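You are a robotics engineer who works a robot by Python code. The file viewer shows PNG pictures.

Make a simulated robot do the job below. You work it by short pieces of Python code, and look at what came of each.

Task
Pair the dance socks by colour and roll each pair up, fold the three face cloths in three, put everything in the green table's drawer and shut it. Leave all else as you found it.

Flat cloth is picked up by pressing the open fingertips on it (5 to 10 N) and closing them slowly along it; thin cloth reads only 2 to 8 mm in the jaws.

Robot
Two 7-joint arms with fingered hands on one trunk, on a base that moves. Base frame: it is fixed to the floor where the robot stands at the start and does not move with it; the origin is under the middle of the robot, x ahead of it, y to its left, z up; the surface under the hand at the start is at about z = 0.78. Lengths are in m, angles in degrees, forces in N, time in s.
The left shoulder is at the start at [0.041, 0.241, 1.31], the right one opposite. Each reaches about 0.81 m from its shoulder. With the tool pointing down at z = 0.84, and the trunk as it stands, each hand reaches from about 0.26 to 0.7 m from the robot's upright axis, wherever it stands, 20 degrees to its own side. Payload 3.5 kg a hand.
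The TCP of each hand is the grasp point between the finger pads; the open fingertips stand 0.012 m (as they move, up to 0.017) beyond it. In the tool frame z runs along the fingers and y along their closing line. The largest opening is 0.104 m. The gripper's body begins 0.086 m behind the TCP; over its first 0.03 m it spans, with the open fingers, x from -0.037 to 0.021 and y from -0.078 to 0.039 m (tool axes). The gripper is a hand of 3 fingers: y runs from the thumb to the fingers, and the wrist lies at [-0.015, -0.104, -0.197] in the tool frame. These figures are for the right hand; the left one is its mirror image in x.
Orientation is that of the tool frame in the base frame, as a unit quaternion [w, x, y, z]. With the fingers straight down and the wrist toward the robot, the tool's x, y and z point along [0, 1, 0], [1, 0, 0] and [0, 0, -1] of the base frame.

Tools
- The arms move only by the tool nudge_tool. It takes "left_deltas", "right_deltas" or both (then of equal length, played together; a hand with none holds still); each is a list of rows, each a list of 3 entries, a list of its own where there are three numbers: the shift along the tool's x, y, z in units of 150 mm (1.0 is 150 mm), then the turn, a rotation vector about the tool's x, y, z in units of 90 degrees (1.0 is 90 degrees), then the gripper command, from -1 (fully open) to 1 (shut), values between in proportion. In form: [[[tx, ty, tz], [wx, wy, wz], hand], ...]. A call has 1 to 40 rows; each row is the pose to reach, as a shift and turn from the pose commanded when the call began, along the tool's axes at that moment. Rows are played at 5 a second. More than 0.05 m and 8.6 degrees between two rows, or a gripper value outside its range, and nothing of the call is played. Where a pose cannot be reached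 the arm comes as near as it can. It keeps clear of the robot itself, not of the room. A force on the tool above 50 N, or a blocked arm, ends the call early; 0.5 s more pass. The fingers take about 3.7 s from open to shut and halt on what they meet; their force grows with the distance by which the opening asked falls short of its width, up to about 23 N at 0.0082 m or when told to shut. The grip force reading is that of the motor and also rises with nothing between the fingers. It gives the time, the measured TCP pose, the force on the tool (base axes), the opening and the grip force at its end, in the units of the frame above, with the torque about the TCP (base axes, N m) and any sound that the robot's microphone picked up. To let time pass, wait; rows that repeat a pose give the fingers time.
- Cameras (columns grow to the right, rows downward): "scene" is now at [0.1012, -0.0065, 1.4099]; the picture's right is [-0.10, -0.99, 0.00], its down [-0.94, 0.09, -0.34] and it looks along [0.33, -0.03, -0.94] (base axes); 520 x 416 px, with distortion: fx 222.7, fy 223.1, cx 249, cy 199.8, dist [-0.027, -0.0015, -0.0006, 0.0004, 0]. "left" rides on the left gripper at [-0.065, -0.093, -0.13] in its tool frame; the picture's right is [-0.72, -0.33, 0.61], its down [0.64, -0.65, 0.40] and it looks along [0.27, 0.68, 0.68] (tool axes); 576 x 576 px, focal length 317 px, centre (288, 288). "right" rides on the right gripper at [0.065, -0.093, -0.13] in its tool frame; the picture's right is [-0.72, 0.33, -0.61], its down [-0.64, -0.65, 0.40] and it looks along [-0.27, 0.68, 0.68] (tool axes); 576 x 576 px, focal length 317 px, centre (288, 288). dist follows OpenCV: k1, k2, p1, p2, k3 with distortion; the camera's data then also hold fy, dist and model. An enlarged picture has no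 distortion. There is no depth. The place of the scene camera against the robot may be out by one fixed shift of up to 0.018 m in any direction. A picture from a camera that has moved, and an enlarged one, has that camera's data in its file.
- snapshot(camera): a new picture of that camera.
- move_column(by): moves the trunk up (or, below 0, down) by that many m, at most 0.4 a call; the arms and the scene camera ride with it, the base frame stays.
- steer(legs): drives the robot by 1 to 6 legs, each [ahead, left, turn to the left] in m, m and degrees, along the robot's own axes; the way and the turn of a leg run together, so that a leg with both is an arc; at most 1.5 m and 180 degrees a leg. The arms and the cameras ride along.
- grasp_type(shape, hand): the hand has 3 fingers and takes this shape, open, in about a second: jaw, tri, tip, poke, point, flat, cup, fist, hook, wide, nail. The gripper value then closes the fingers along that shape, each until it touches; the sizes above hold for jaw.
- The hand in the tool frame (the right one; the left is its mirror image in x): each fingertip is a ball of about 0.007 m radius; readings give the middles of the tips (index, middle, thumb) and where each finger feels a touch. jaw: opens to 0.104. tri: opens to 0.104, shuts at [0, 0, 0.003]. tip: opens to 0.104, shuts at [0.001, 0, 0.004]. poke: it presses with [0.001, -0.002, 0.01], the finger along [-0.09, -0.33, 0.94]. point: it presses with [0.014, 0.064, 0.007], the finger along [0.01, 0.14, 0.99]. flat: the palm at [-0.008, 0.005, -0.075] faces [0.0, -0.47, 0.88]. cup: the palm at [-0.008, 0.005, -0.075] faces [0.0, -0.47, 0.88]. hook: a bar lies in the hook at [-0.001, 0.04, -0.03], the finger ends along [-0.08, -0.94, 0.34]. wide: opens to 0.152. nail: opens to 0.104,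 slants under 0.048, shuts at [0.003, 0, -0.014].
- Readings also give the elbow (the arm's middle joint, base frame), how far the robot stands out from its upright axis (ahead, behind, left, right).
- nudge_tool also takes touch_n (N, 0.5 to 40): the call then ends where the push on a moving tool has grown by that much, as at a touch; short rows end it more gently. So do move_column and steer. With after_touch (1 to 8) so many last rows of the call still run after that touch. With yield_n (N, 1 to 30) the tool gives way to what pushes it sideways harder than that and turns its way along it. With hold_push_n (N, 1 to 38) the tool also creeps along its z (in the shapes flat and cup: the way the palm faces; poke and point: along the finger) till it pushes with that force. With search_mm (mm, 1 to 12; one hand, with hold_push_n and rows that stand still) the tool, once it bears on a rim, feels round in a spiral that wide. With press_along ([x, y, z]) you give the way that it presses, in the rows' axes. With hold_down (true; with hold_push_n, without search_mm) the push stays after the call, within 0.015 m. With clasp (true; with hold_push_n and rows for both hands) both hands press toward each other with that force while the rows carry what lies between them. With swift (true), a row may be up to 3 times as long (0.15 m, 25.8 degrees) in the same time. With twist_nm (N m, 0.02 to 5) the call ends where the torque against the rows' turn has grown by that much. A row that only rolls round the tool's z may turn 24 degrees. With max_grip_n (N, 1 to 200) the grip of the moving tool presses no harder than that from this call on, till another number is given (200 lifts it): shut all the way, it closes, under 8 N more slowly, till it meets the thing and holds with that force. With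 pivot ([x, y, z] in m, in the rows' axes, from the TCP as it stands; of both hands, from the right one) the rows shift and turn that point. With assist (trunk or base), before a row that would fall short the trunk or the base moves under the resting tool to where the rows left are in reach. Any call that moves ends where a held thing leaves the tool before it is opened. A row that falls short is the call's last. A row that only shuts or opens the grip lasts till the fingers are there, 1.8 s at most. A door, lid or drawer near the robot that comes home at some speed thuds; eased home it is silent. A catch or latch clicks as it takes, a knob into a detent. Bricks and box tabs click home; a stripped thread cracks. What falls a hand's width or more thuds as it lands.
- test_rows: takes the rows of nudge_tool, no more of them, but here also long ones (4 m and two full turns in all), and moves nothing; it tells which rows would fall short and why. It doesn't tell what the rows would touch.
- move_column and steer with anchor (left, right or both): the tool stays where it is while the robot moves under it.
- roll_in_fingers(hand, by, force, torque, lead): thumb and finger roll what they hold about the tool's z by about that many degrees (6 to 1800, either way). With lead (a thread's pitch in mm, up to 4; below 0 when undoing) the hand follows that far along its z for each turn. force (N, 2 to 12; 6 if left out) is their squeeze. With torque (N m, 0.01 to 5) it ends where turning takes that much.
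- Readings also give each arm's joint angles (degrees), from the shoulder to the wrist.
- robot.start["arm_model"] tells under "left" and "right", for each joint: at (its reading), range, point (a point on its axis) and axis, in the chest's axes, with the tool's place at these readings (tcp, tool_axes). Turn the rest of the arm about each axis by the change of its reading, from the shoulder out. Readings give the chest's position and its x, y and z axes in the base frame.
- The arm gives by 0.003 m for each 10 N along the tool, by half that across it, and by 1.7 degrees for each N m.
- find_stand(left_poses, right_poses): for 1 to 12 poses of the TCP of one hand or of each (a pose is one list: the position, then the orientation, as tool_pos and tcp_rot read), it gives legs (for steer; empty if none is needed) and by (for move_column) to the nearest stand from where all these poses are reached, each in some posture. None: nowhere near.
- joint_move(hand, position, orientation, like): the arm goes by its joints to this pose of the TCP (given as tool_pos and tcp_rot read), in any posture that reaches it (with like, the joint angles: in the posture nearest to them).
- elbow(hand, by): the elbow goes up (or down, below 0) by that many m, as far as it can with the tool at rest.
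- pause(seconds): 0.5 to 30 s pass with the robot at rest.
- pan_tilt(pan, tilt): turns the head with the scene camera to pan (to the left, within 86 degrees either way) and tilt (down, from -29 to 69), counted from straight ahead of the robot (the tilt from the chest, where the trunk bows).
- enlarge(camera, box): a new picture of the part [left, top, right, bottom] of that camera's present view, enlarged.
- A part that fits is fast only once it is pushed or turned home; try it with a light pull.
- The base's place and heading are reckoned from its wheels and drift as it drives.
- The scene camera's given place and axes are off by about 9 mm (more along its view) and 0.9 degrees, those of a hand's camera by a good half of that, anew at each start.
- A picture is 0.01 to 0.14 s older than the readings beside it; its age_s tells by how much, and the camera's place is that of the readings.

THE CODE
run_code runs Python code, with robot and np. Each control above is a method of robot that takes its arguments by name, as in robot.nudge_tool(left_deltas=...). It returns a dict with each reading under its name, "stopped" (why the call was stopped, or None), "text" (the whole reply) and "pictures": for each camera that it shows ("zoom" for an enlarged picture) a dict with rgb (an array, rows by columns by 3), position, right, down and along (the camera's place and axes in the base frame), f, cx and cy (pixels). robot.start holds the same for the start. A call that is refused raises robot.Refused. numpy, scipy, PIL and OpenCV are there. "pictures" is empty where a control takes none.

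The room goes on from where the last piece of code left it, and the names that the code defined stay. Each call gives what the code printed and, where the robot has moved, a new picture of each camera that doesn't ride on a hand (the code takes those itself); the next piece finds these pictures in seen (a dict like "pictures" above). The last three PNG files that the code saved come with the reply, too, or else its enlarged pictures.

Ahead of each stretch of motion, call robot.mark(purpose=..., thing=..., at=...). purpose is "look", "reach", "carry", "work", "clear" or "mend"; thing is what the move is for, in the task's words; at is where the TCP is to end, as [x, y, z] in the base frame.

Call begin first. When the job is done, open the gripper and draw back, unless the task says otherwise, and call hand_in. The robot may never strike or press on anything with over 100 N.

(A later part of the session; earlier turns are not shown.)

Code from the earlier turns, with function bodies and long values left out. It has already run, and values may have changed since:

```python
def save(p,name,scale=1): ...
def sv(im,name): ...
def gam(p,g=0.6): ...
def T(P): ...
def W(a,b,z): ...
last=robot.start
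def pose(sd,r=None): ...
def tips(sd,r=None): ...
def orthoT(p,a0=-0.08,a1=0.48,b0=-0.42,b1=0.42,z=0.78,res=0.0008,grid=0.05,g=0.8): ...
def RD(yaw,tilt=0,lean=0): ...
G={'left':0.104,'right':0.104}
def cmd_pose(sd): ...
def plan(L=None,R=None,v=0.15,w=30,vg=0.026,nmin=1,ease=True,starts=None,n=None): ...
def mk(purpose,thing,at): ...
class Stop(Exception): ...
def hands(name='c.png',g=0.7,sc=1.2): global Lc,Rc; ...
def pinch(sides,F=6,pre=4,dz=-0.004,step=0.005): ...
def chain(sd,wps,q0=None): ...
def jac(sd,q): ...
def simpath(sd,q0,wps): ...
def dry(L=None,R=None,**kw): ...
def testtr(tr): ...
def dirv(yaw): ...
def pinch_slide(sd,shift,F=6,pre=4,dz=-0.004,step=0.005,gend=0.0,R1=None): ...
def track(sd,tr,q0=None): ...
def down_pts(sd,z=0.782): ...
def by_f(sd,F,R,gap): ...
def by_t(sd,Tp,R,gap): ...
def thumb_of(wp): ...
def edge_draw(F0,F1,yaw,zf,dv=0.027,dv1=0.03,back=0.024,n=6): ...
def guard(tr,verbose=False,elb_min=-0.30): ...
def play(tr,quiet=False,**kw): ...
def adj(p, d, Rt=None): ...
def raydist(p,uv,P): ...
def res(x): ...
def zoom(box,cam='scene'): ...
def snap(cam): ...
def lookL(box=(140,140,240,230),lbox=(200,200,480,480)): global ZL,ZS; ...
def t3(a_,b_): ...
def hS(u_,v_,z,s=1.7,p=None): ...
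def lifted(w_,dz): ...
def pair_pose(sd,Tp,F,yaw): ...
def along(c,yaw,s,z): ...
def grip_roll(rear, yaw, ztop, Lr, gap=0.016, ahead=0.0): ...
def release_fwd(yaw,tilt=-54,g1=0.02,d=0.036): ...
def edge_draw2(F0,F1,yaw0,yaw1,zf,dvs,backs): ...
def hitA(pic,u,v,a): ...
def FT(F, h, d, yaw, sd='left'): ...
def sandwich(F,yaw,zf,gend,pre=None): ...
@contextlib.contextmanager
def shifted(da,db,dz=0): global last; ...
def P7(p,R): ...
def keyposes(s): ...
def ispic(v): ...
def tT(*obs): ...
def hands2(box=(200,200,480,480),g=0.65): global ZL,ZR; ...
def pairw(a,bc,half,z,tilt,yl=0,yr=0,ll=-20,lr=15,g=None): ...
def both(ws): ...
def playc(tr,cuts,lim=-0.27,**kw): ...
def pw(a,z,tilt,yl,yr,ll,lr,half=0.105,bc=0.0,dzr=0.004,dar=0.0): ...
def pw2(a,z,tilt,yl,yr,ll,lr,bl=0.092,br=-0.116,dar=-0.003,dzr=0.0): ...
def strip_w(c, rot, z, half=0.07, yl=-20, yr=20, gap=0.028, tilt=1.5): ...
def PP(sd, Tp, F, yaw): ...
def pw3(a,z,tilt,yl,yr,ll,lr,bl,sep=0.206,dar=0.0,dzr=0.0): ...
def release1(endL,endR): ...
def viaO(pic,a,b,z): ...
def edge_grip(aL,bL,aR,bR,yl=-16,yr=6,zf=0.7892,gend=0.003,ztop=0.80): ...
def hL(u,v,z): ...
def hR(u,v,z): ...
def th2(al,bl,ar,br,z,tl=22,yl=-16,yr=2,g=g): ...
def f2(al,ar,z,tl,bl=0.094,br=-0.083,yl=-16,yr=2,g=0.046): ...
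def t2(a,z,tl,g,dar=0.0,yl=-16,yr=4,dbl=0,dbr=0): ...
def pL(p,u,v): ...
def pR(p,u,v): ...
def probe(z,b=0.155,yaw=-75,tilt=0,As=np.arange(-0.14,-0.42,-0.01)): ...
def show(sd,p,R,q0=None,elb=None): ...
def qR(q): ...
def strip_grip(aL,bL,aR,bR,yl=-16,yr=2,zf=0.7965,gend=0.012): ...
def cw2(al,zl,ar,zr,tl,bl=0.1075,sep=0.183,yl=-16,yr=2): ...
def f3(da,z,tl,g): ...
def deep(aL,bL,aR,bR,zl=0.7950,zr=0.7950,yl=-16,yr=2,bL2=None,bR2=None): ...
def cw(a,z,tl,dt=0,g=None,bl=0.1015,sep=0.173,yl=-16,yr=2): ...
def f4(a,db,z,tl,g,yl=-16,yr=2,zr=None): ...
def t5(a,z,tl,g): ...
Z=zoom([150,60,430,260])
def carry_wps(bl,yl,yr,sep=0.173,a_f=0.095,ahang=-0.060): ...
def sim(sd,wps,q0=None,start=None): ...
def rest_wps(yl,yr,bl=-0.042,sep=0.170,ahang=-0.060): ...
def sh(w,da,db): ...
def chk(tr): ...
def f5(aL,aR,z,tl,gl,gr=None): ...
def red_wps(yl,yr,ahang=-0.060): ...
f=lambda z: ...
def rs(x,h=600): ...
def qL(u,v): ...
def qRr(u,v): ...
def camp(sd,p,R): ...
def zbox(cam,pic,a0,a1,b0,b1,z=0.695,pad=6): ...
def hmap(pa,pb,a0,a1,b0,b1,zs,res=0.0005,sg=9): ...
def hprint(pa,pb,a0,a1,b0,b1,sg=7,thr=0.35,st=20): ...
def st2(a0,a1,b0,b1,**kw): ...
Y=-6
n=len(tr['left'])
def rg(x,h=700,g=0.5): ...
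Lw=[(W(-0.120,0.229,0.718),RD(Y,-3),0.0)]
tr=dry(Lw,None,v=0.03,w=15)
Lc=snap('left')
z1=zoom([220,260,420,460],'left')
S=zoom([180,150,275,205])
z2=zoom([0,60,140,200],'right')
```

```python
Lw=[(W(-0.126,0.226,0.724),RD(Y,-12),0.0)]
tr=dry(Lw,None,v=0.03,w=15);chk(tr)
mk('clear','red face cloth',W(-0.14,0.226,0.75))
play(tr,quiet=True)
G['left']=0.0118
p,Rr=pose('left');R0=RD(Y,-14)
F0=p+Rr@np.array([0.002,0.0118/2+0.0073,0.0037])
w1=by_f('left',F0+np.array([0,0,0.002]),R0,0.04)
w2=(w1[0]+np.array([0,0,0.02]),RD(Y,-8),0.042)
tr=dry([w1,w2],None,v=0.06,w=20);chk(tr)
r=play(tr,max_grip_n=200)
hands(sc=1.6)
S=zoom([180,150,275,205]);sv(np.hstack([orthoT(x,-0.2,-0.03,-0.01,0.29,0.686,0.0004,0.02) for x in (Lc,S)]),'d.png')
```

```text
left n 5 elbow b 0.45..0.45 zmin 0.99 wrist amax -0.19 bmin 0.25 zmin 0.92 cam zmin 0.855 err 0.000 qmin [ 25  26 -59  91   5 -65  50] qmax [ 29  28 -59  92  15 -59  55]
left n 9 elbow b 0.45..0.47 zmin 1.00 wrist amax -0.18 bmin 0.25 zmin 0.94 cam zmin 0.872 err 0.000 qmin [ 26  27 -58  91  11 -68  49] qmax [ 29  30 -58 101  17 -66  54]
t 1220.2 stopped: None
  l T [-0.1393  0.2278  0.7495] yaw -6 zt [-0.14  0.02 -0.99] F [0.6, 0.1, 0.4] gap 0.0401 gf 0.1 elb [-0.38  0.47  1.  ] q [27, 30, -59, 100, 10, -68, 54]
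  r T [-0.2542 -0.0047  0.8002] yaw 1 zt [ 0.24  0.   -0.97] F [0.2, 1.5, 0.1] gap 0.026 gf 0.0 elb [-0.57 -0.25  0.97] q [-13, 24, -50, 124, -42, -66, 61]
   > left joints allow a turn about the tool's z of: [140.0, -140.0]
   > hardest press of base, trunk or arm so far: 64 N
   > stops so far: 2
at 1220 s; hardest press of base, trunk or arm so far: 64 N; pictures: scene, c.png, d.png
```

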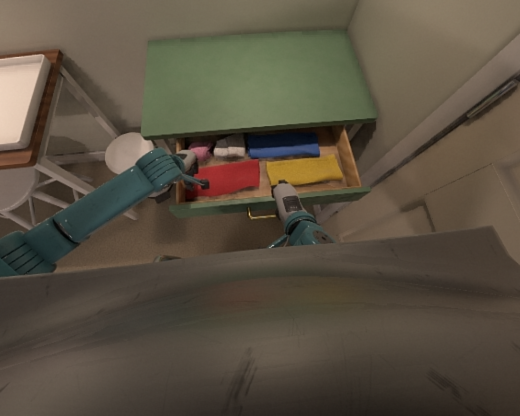

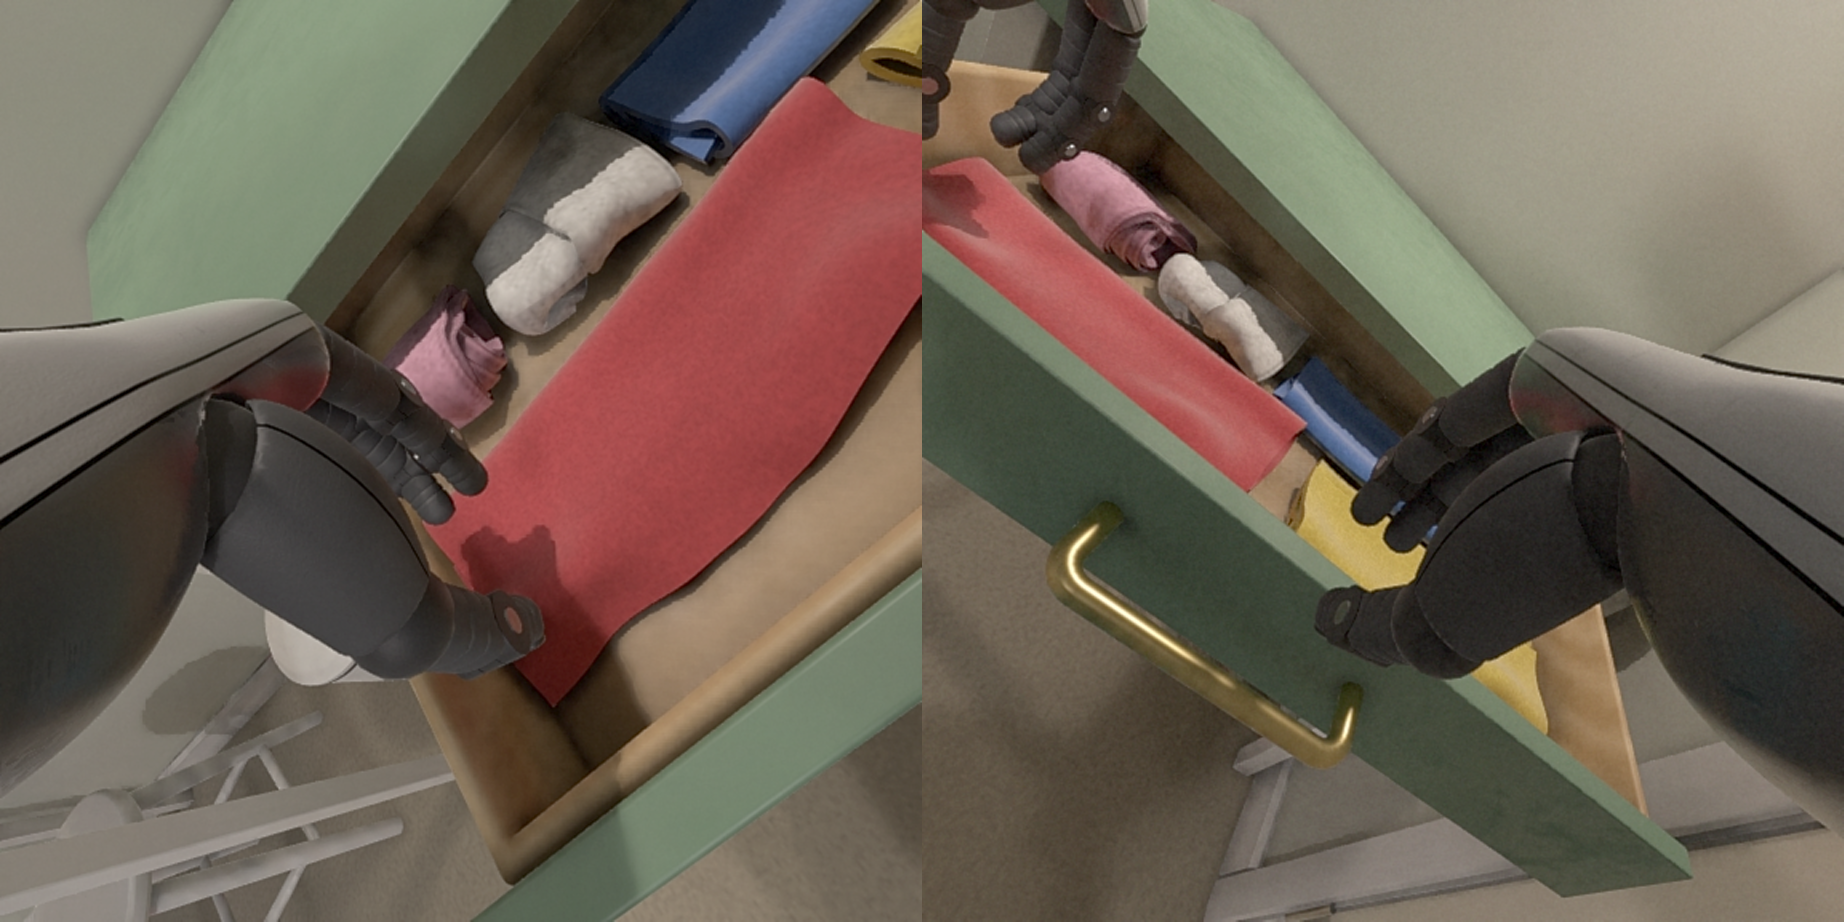

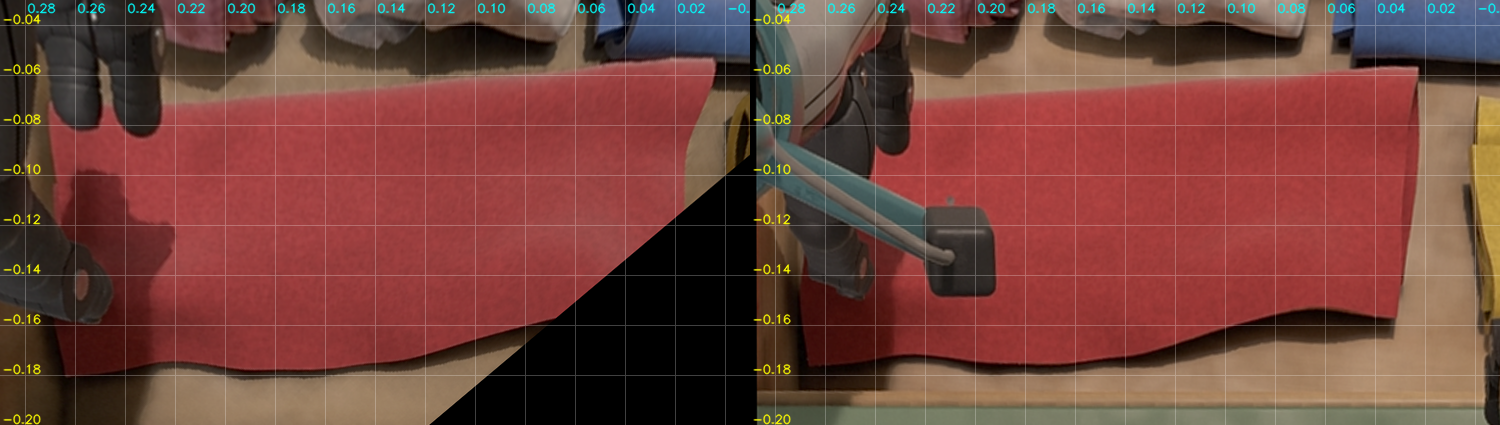

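```python
Lw=[(W(-0.145,0.235,0.79),RD(-9,0),0.05),(W(-0.19,0.26,0.85),RD(-14,8),0.06)]
tr=dry(Lw,None,v=0.12,w=25);chk(tr)
mk('clear','red face cloth',Lw[-1][0])
r=play(tr)
Lc=snap('left');Rc=snap('right');S=zoom([180,150,275,205]);z1=zoom([300,230,460,420],'left');z2=zoom([0,70,120,190],'right')
sv(np.hstack([rg(z1,560,0.6),rg(z2,560,0.6),rg(S,560,0.6)]),'c.png')
S=zoom([170,120,360,215]);sv(orthoT(S,-0.29,0.07,-0.29,0.30,0.686,0.0004,0.02),'d.png')
```

```text
left n 7 elbow b 0.47..0.55 zmin 1.00 wrist amax -0.22 bmin 0.25 zmin 0.97 cam zmin 0.899 err 0.000 qmin [ 16  32 -59 104  -3 -68  55] qmax [ 26  51 -57 132   9 -65  60]
t 1222.1 stopped: None
  l T [-0.1901  0.2588  0.8502] yaw -14 zt [ 0.14 -0.04 -0.99] F [0.4, 0.1, -0.4] gap 0.0586 gf 0.1 elb [-0.44  0.55  1.05] q [16, 50, -57, 132, -3, -65, 60]
  r T [-0.2542 -0.0048  0.8001] yaw 1 zt [ 0.24  0.   -0.97] F [0.2, 1.4, -0.2] gap 0.026 gf 0.1 elb [-0.57 -0.25  0.97] q [-13, 24, -50, 124, -42, -66, 61]
   > left joints allow a turn about the tool's z of: [290.0, -90.0]
   > hardest press of base, trunk or arm so far: 64 N
   > stops so far: 2
at 1222 s; hardest press of base, trunk or arm so far: 64 N; pictures: scene, c.png, d.png
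```

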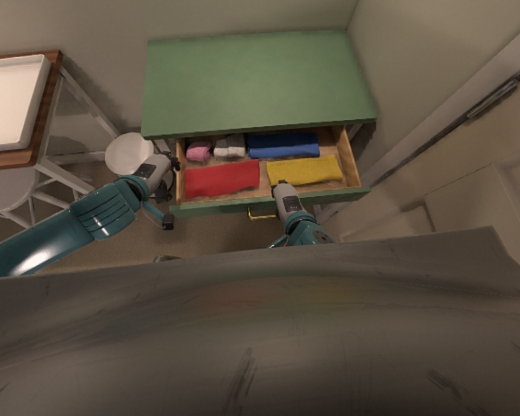

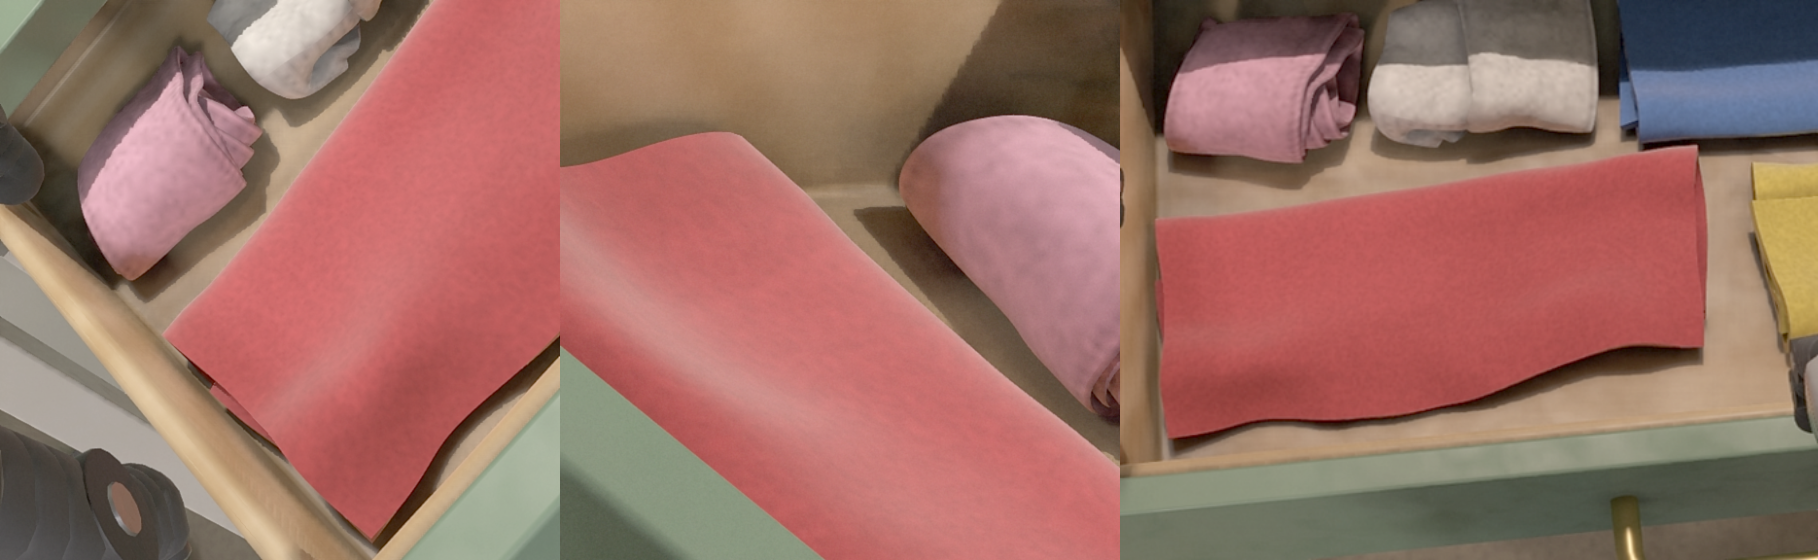

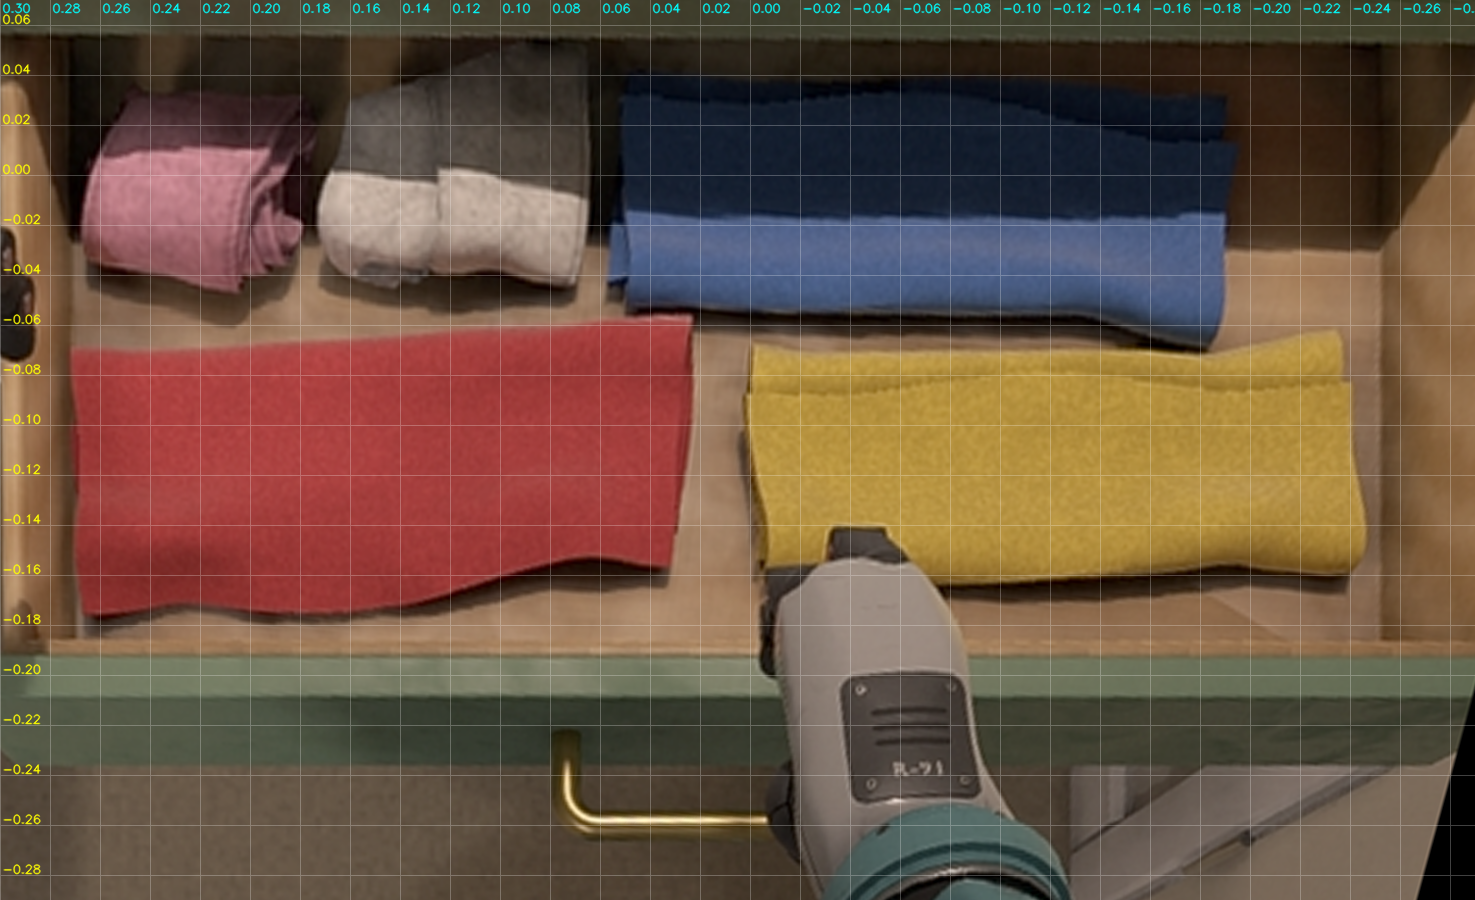

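```python
Rw=[(W(-0.279,-0.003,0.772),RD(0,27),0.025),(W(-0.281,-0.001,0.723),RD(0,35.5),0.024),(W(-0.2688,0.0,0.7045),RD(0,36),0.024)]
tr=dry(None,Rw,v=[0.08,0.07,0.04],w=22);chk(tr)
n=len(tr['right']);print(n,[round(float(x[1][1]),3) for x in track('right',tr['right'])])
mk('reach',"green table's drawer",Rw[-1][0])
playc({'right':tr['right'][:n-3]},[],lim=-0.28,max_grip_n=200)
r=play({'right':tr['right'][n-3:]},touch_n=8)
Z=zoom((96,200,376,480),'right');save(gam(Z,0.6),'a.png',1.2)
```

```text
right n 11 elbow b -0.25..-0.22 zmin 0.97 wrist amax -0.41 bmin -0.02 zmin 0.80 cam zmin 0.755 err 0.000 qmin [-19  19 -58  85 -94 -63  64] qmax [-12  24 -50 123 -47 -56 115]
Traceback (most recent call last):
  File "code524", line 2, in <module>
    tr=dry(None,Rw,v=[0.08,0.07,0.04],w=22);chk(tr)
                                            ~~~^^^^
  File "code428", line 8, in chk
    if 'every row is in reach' not in s: raise Stop(s)
                                         ^^^^^^^^^^^^^
Stop: right hand would fall short: row 9, 10, 11 (row 9: the arm would meet the robot's body; short by 0.005 m and 0.0 degrees; the last pose is in reach with the trunk moved by -0.05 m; with assist the robot looks for a place from which the rows are in reach)
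at 1222 s; hardest press of base, trunk or arm so far: 64 N; pictures: scene
```

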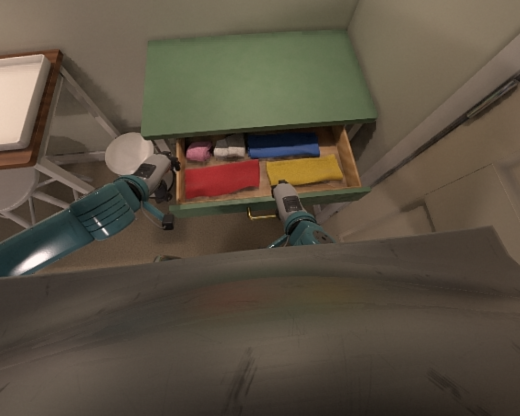

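```python
for tl,yw,bb in ((28,0,0.0),(24,0,0.0),(28,0,-0.02),(20,0,0.0)):
    Rw=[(W(-0.278,bb-0.003,0.772),RD(yw,min(tl,20)),0.025),(W(-0.2755,bb-0.001,0.725),RD(yw,tl),0.024),(W(-0.269,bb,0.7040),RD(yw,tl),0.024),(W(-0.17,bb,0.7045),RD(yw,34),0.024),(W(-0.026,bb,0.7045),RD(yw,36),0.024)]
    print(tl,yw,bb);tr=dry(None,Rw,v=0.08,w=22)
    try: chk(tr);print('ok');break
    except Stop as e: print(e)
```

```text
28 0 0.0
right n 23 elbow b -0.25..-0.16 zmin 0.95 wrist amax -0.23 bmin -0.02 zmin 0.80 cam zmin 0.755 err 0.000 qmin [-18   7 -54  56 -82 -64  64] qmax [ 19  24 -50 123 -46 -39 115]
ok
at 1222 s; hardest press of base, trunk or arm so far: 64 N; pictures: scene
```

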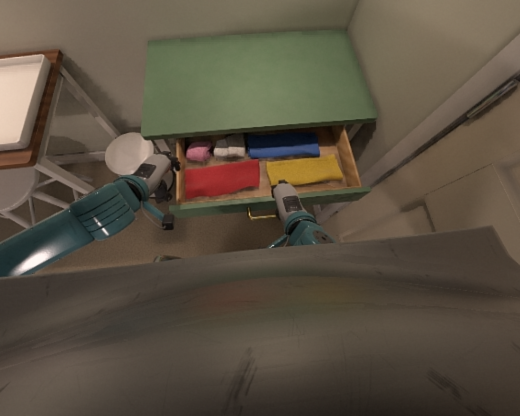

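```python
Rw=[(W(-0.279,-0.003,0.772),RD(0,21),0.025),(W(-0.2765,-0.001,0.725),RD(0,28),0.024),(W(-0.2692,0.0,0.7042),RD(0,28),0.024)]
tr=dry(None,Rw,v=[0.08,0.07,0.04],w=22);chk(tr)
n=len(tr['right'])
mk('reach',"green table's drawer",Rw[-1][0])
play({'right':tr['right'][:n-3]},quiet=True,max_grip_n=200)
r=play({'right':tr['right'][n-3:]},touch_n=8)
Z=zoom((96,200,376,480),'right');save(gam(Z,0.6),'a.png',1.2)
```

```text
right n 10 elbow b -0.25..-0.22 zmin 0.97 wrist amax -0.41 bmin -0.02 zmin 0.83 cam zmin 0.775 err 0.000 qmin [-18  19 -54  93 -81 -64  64] qmax [-14  24 -50 123 -46 -53 102]
t 1225.0 stopped: None
  l T [-0.19    0.2588  0.85  ] yaw -14 zt [ 0.14 -0.04 -0.99] F [0.6, 0.2, -0.3] gap 0.0586 gf 0.0 elb [-0.44  0.55  1.05] q [16, 50, -57, 132, -3, -65, 60]
  r T [-2.685e-01 -6.000e-04  7.039e-01] yaw -0 zt [ 0.47  0.   -0.88] F [0.4, 1.5, 0.2] gap 0.0252 gf 0.0 elb [-0.58 -0.22  0.97] q [-15, 19, -53, 93, -82, -52, 102]
   > right joints allow a turn about the tool's z of: [30.0, -310.0]
   > hardest press of base, trunk or arm so far: 64 N
   > stops so far: 2
at 1225 s; hardest press of base, trunk or arm so far: 64 N; pictures: scene, a.png
```

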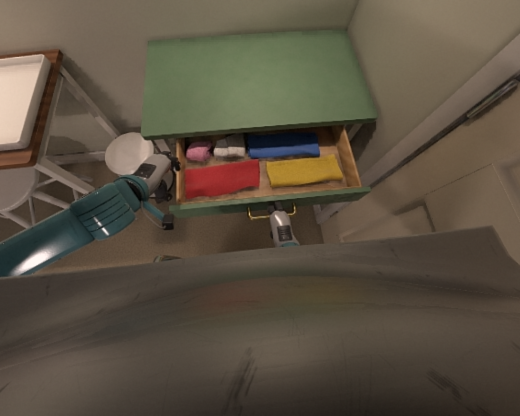

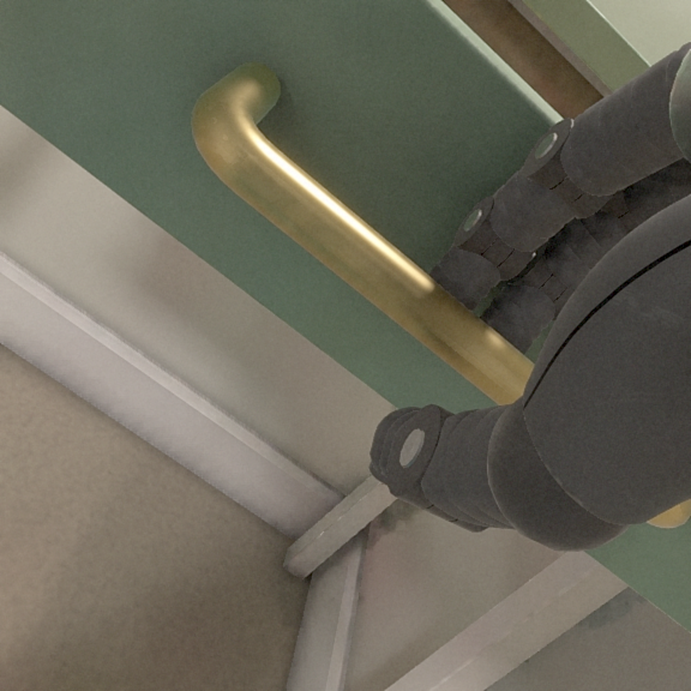

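```python
mk('work',"green table's drawer",W(-0.027,0,0.7045))
tr=plan(R=[(W(-0.2682,-0.0005,0.7042),RD(0,28),0.0)]);tr['right']+=[tr['right'][-1]]*1
play(tr,quiet=True)
Rw=[(W(-0.17,-0.0005,0.7045),RD(0,33),None),(W(-0.05,-0.0005,0.7048),RD(0,36),None)]
tr=dry(None,Rw,v=0.07,w=20);chk(tr)
r=playc(tr,[],lim=-0.28)
S=zoom([150,90,400,240]);save(gam(S,0.7),'d.png',2.0)
Z=zoom((96,200,376,480),'right');save(gam(Z,0.6),'a.png',1.2)
```

```text
right n 17 elbow b -0.22..-0.17 zmin 0.95 wrist amax -0.25 bmin -0.02 zmin 0.80 cam zmin 0.755 err 0.000 qmin [-14   8 -53  62 -82 -51 102] qmax [ 15  19 -49  92 -80 -40 112]
elbow -0.168 [14, 8, -50, 62, -83, -40, 113]
t 1231.9 stopped: None
  l T [-0.1901  0.2586  0.8501] yaw -14 zt [ 0.14 -0.04 -0.99] F [0.3, -0.1, -0.3] gap 0.0586 gf 0.0 elb [-0.44  0.55  1.05] q [16, 50, -57, 132, -3, -65, 60]
  r T [-5.730e-02 -1.000e-04  7.005e-01] yaw 0 zt [ 0.59  0.   -0.81] F [-10.4, 4.5, -6.9] gap 0.005 gf 23.4 elb [-0.43 -0.17  0.96] q [14, 8, -50, 62, -83, -40, 113]
   > right_touch: [-, -, [0.0007, -0.0046, -0.0071]]
   > right joints allow a turn about the tool's z of: [30.0, -320.0]
   > hardest press of base, trunk or arm so far: 64 N
   > stops so far: 2
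at 1232 s; hardest press of base, trunk or arm so far: 64 N; pictures: scene, d.png, a.png
```

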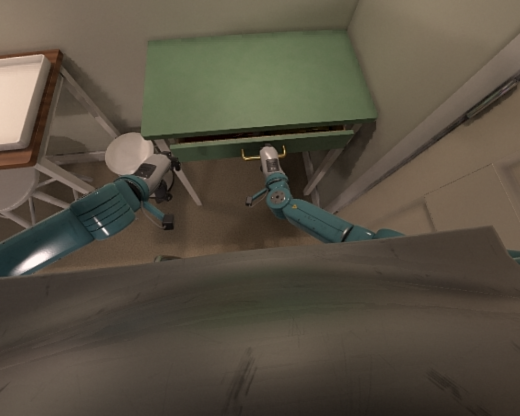

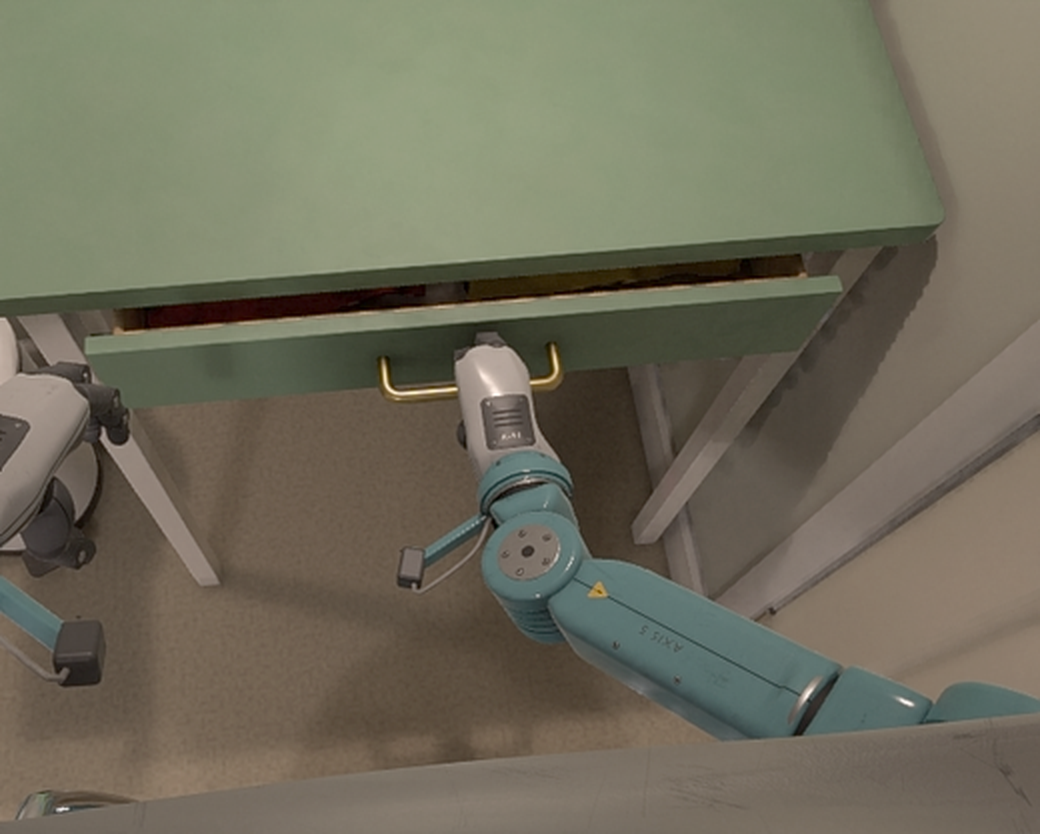

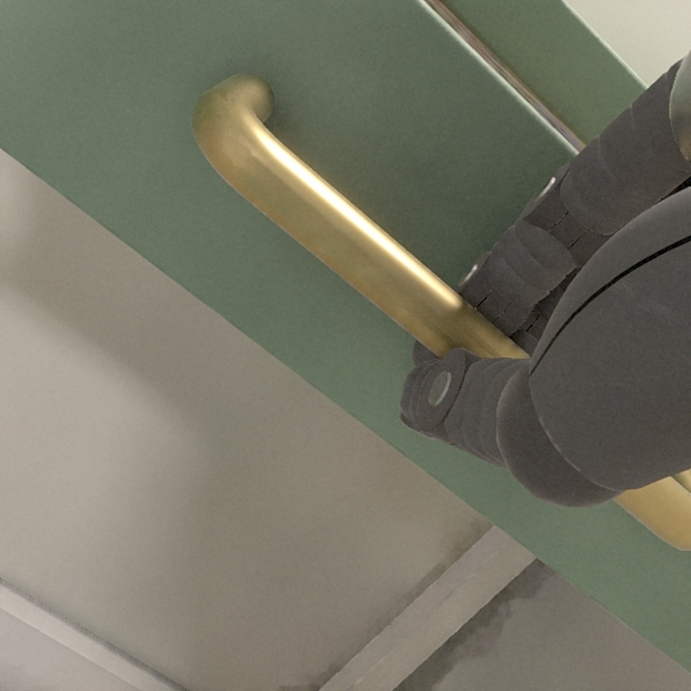

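```python
p,R_=cmd_pose('right');print(T(p))
tr=dry(None,[(W(-0.002,-0.0005,0.7025),RD(0,36),None)],v=0.025);chk(tr)
r=play(tr,touch_n=13)
print(r['stopped']);print([l for l in r['text'].split('\n') if 'sound' in l.lower() or 'heard' in l.lower()])
S=zoom([160,100,380,190]);save(gam(S,0.7),'d.png',2.6)
Rc=snap('right');save(gam(Rc,0.6),'a.png',1.4)
```

```text
[-5.55407422e-02 -4.42461432e-04  7.01423881e-01]
right n 12 elbow b -0.17..-0.15 zmin 0.95 wrist amax -0.20 bmin -0.02 zmin 0.80 cam zmin 0.752 err 0.000 qmin [ 15   4 -50  48 -84 -40 113] qmax [ 24   8 -50  62 -83 -37 120]
t 1235.3 stopped: stopped in row 12 (right hand): the held thing left the tool; the commanded pose is now the measured one
  l T [-0.1897  0.2589  0.85  ] yaw -14 zt [ 0.14 -0.04 -0.99] F [-0.1, 0.5, 0.5] gap 0.0586 gf 0.1 elb [-0.44  0.55  1.05] q [16, 50, -57, 132, -3, -65, 60]
  r T [-1.490e-02 -2.000e-04  6.965e-01] yaw -0 zt [ 0.58 -0.   -0.81] F [-7.5, 3.2, -5.4] gap 0.0042 gf 22.6 elb [-0.39 -0.15  0.96] q [22, 5, -50, 50, -85, -38, 120]
   > right_touch: [-, -, [0.0002, -0.0097, -0.0179]]
   > right joints allow a turn about the tool's z of: [30.0, -110.0]
   > heard: thud
   > hardest press of base, trunk or arm so far: 64 N
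   > stops so far: 2
   > stopped in row 12 (right hand): the held thing left the tool; the commanded pose is now the measured one
Traceback (most recent call last):
  File "code528", line 3, in <module>
    r=play(tr,touch_n=13)
  File "code44", line 7, in play
    raise Stop(r['stopped'])
Stop: stopped in row 12 (right hand): the held thing left the tool; the commanded pose is now the measured one
at 1235 s; hardest press of base, trunk or arm so far: 64 N; pictures: scene
```

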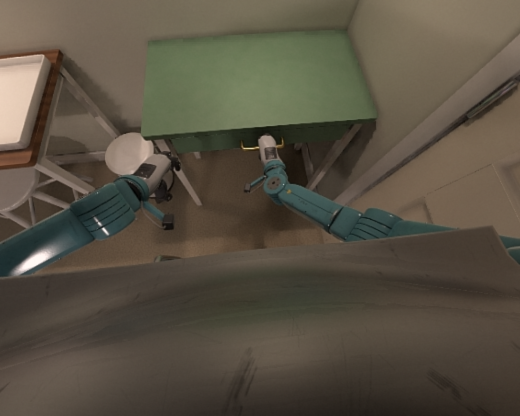

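```python
print(last['text'][:1500] if 'text' in last else '')
S=zoom([130,90,390,230]);save(gam(S,0.6),'d.png',2.8)
hands(sc=1.6,g=0.6)
print([T(t).round(4) for t in tips('right')])
```

```text
t: 1235.3
left_tool_pos: [0.1412, 0.2269, 0.85]
left_tcp_rot: [0.06, 0.837, 0.543, 0.037]
left_contact_force: [-0.1, 0.5, 0.5]
left_ft_torque: [-0.06, 0.01, -0.04]
left_finger_gap: 0.0586
left_grasp_force: 0.1
left_shape: jaw
left_fingertips: [[-0.0067, 0.0367, 0.004], [0.0114, 0.0376, 0.0032], [0.0001, -0.0371, 0.0025]]
left_joint angles: [16.4, 50.5, -56.8, 132.2, -2.7, -65.3, 60.2]
left_elbow: [-0.055, 0.561, 1.046]
right_tool_pos: [0.2669, -0.0593, 0.6965]
right_tcp_rot: [0.236, 0.731, 0.61, 0.196]
right_contact_force: [-7.5, 3.2, -5.4]
right_ft_torque: [-0.12, -0.22, -0.29]
right_finger_gap: 0.0042
right_grasp_force: 22.6
right_shape: jaw
right_fingertips: [[0.0034, 0.0011, 0.0007], [-0.0107, 0.0019, -0.0008], [-0.0008, -0.006, 0.0011]]
right_touch: [-, -, [0.0002, -0.0097, -0.0179]]
right_joint angles: [21.7, 4.6, -50.2, 49.7, -84.7, -38.0, 119.6]
right_elbow: [-0.132, -0.136, 0.965]
right joints allow a turn about the tool's z of: [30.0, -110.0]
trunk travel left (down, up): [-0.346, 0.408]
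robot x, y, heading: [-0.2448, 0.1245, -10.2]
stands out: [0.56, 0.24, 0.53, 0.32]
chest position: [-0.2104, 0.1242, 1.2518]
chest axes: [[0.98, -0.1758, -0.0934], [0.1766, 0.9843, 0.0], [0.0919, -0.0165, 0.9956]]
head pan, tilt: [-5.8, 70.4]
heard: thud
hardest press of base, trunk or arm so far: 64 N
stops so far: 2
stopped in row 12 (right hand): the held thing left the tool; the commanded pose is now the measured one
[array([-0.0136,  0.0032,  0.6966]), array([-0.0138, -0.0109,  0.6983]), array([-0.0191, -0.001 ,  0.6921])]
at 1235 s; hardest press of base, trunk or arm so far: 64 N; pictures: d.png, c.png
```

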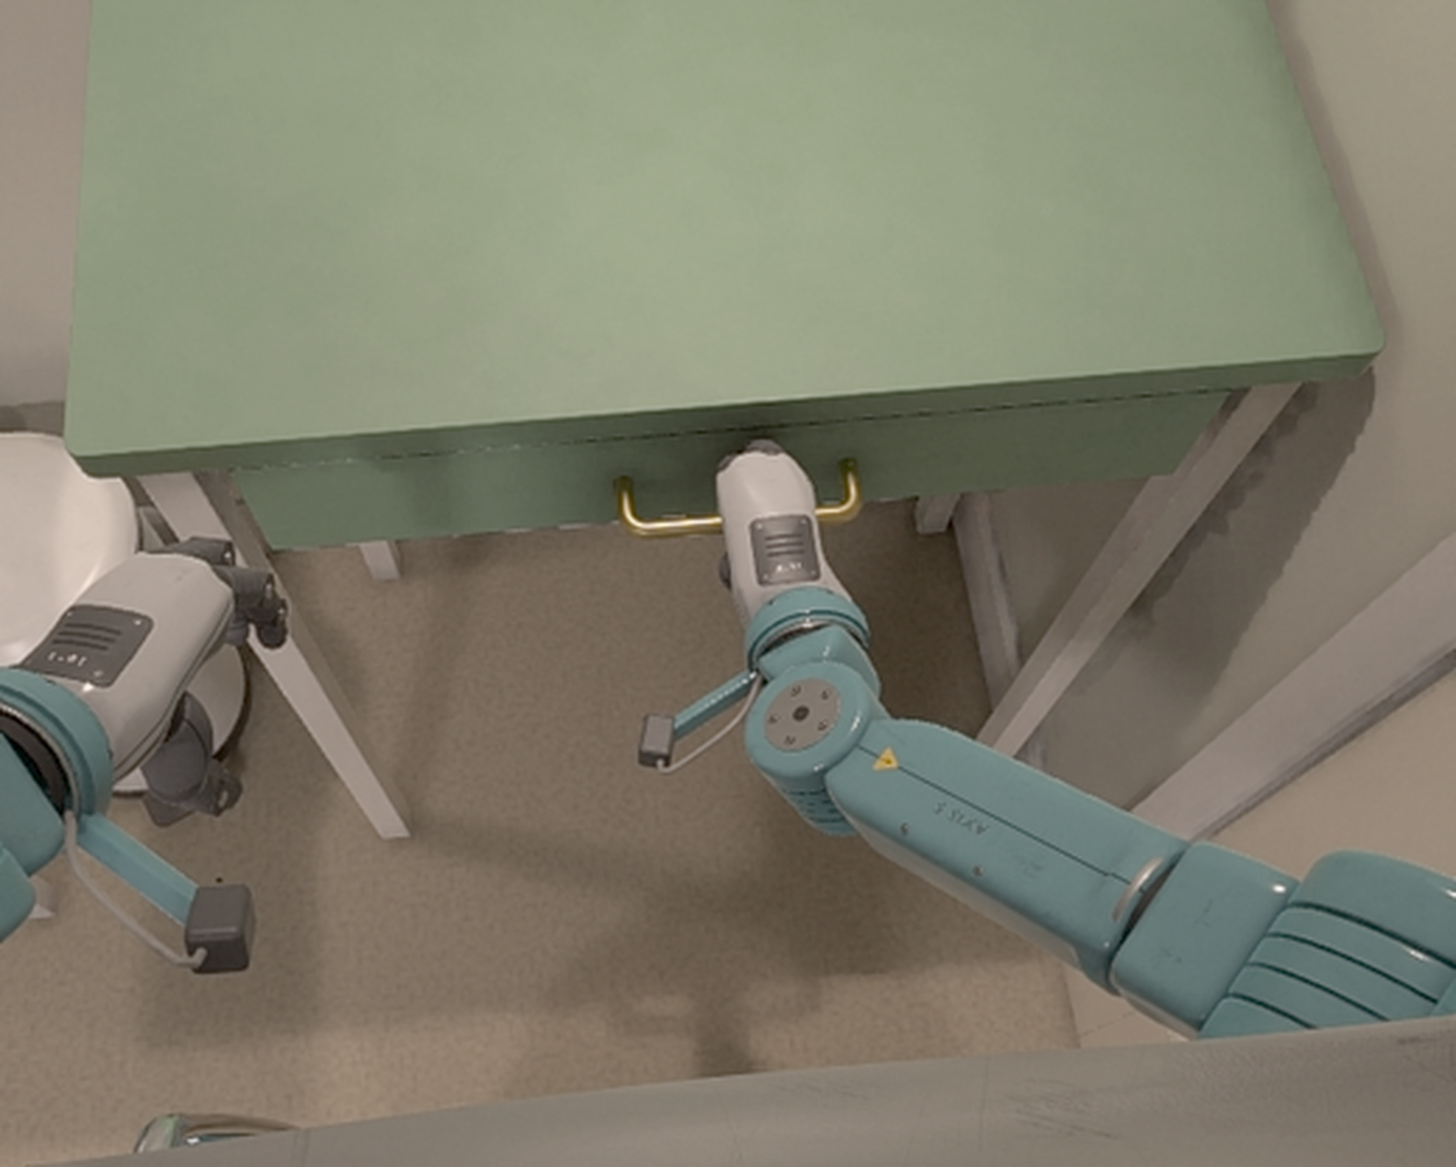

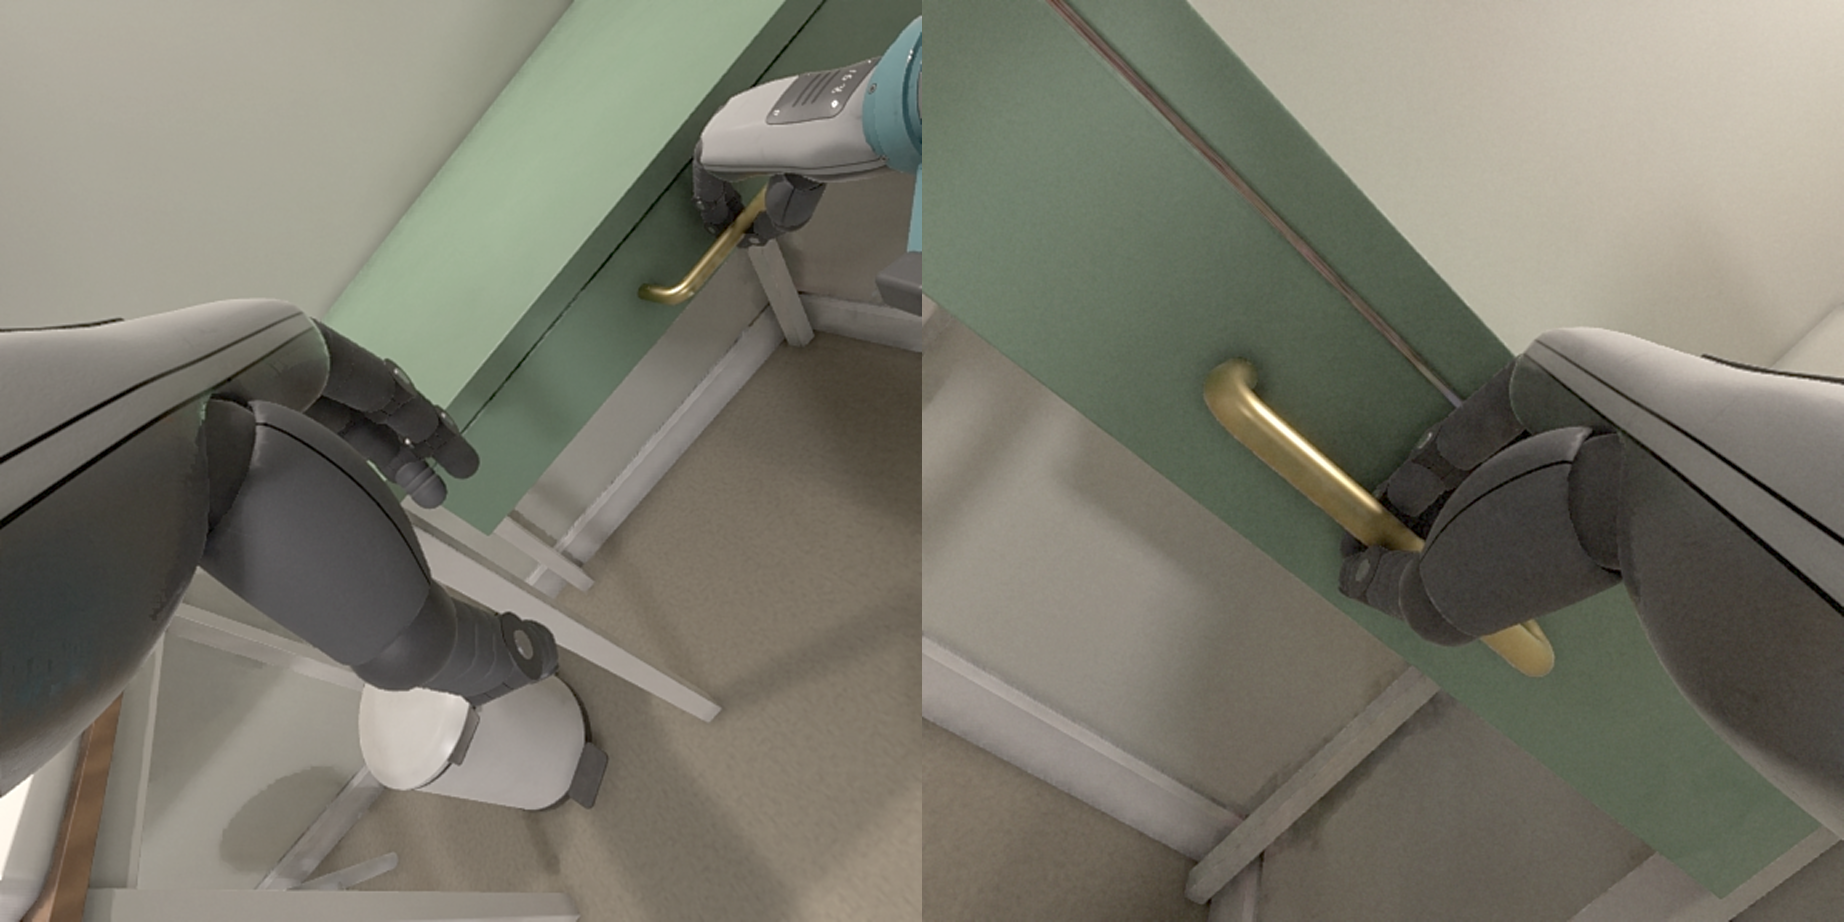

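```python
G['right']=0.0042
Rw=[(W(-0.0185,0.0,0.6975),RD(0,36),0.016),(W(-0.0245,0.0,0.7025),RD(0,36),0.025),(W(-0.040,-0.001,0.722),RD(0,36),0.026),(W(-0.06,-0.004,0.765),RD(0,30),0.034),(W(-0.13,-0.015,0.83),RD(0,16),0.06)]
tr=dry(None,Rw,v=[0.02,0.02,0.05,0.08,0.1],w=22);chk(tr)
mk('clear',"green table's drawer",Rw[-1][0])
r=playc(tr,[],lim=-0.28)
S=zoom([130,90,390,230]);save(gam(S,0.6),'d.png',2.8)
hands(sc=1.6,g=0.6)
```

```text
right n 16 elbow b -0.24..-0.15 zmin 0.95 wrist amax -0.21 bmin -0.03 zmin 0.80 cam zmin 0.748 err 0.000 qmin [  6   5 -50  50 -85 -67  54] qmax [ 22  21 -44 117 -25 -38 119]
elbow -0.233 [6, 20, -43, 117, -25, -67, 53]
t 1239.9 stopped: None
  l T [-0.1901  0.2588  0.85  ] yaw -14 zt [ 0.14 -0.04 -0.99] F [0.1, 0.1, 0.0] gap 0.0586 gf 0.1 elb [-0.44  0.55  1.05] q [16, 50, -57, 132, -3, -65, 60]
  r T [-0.1288 -0.0146  0.8327] yaw -0 zt [ 0.28  0.   -0.96] F [0.6, 1.7, -0.3] gap 0.0607 gf 0.1 elb [-0.47 -0.23  0.96] q [6, 20, -43, 117, -25, -67, 53]
   > right joints allow a turn about the tool's z of: [40.0, -300.0]
   > hardest press of base, trunk or arm so far: 64 N
   > stops so far: 2
at 1240 s; hardest press of base, trunk or arm so far: 64 N; pictures: scene, d.png, c.png
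```

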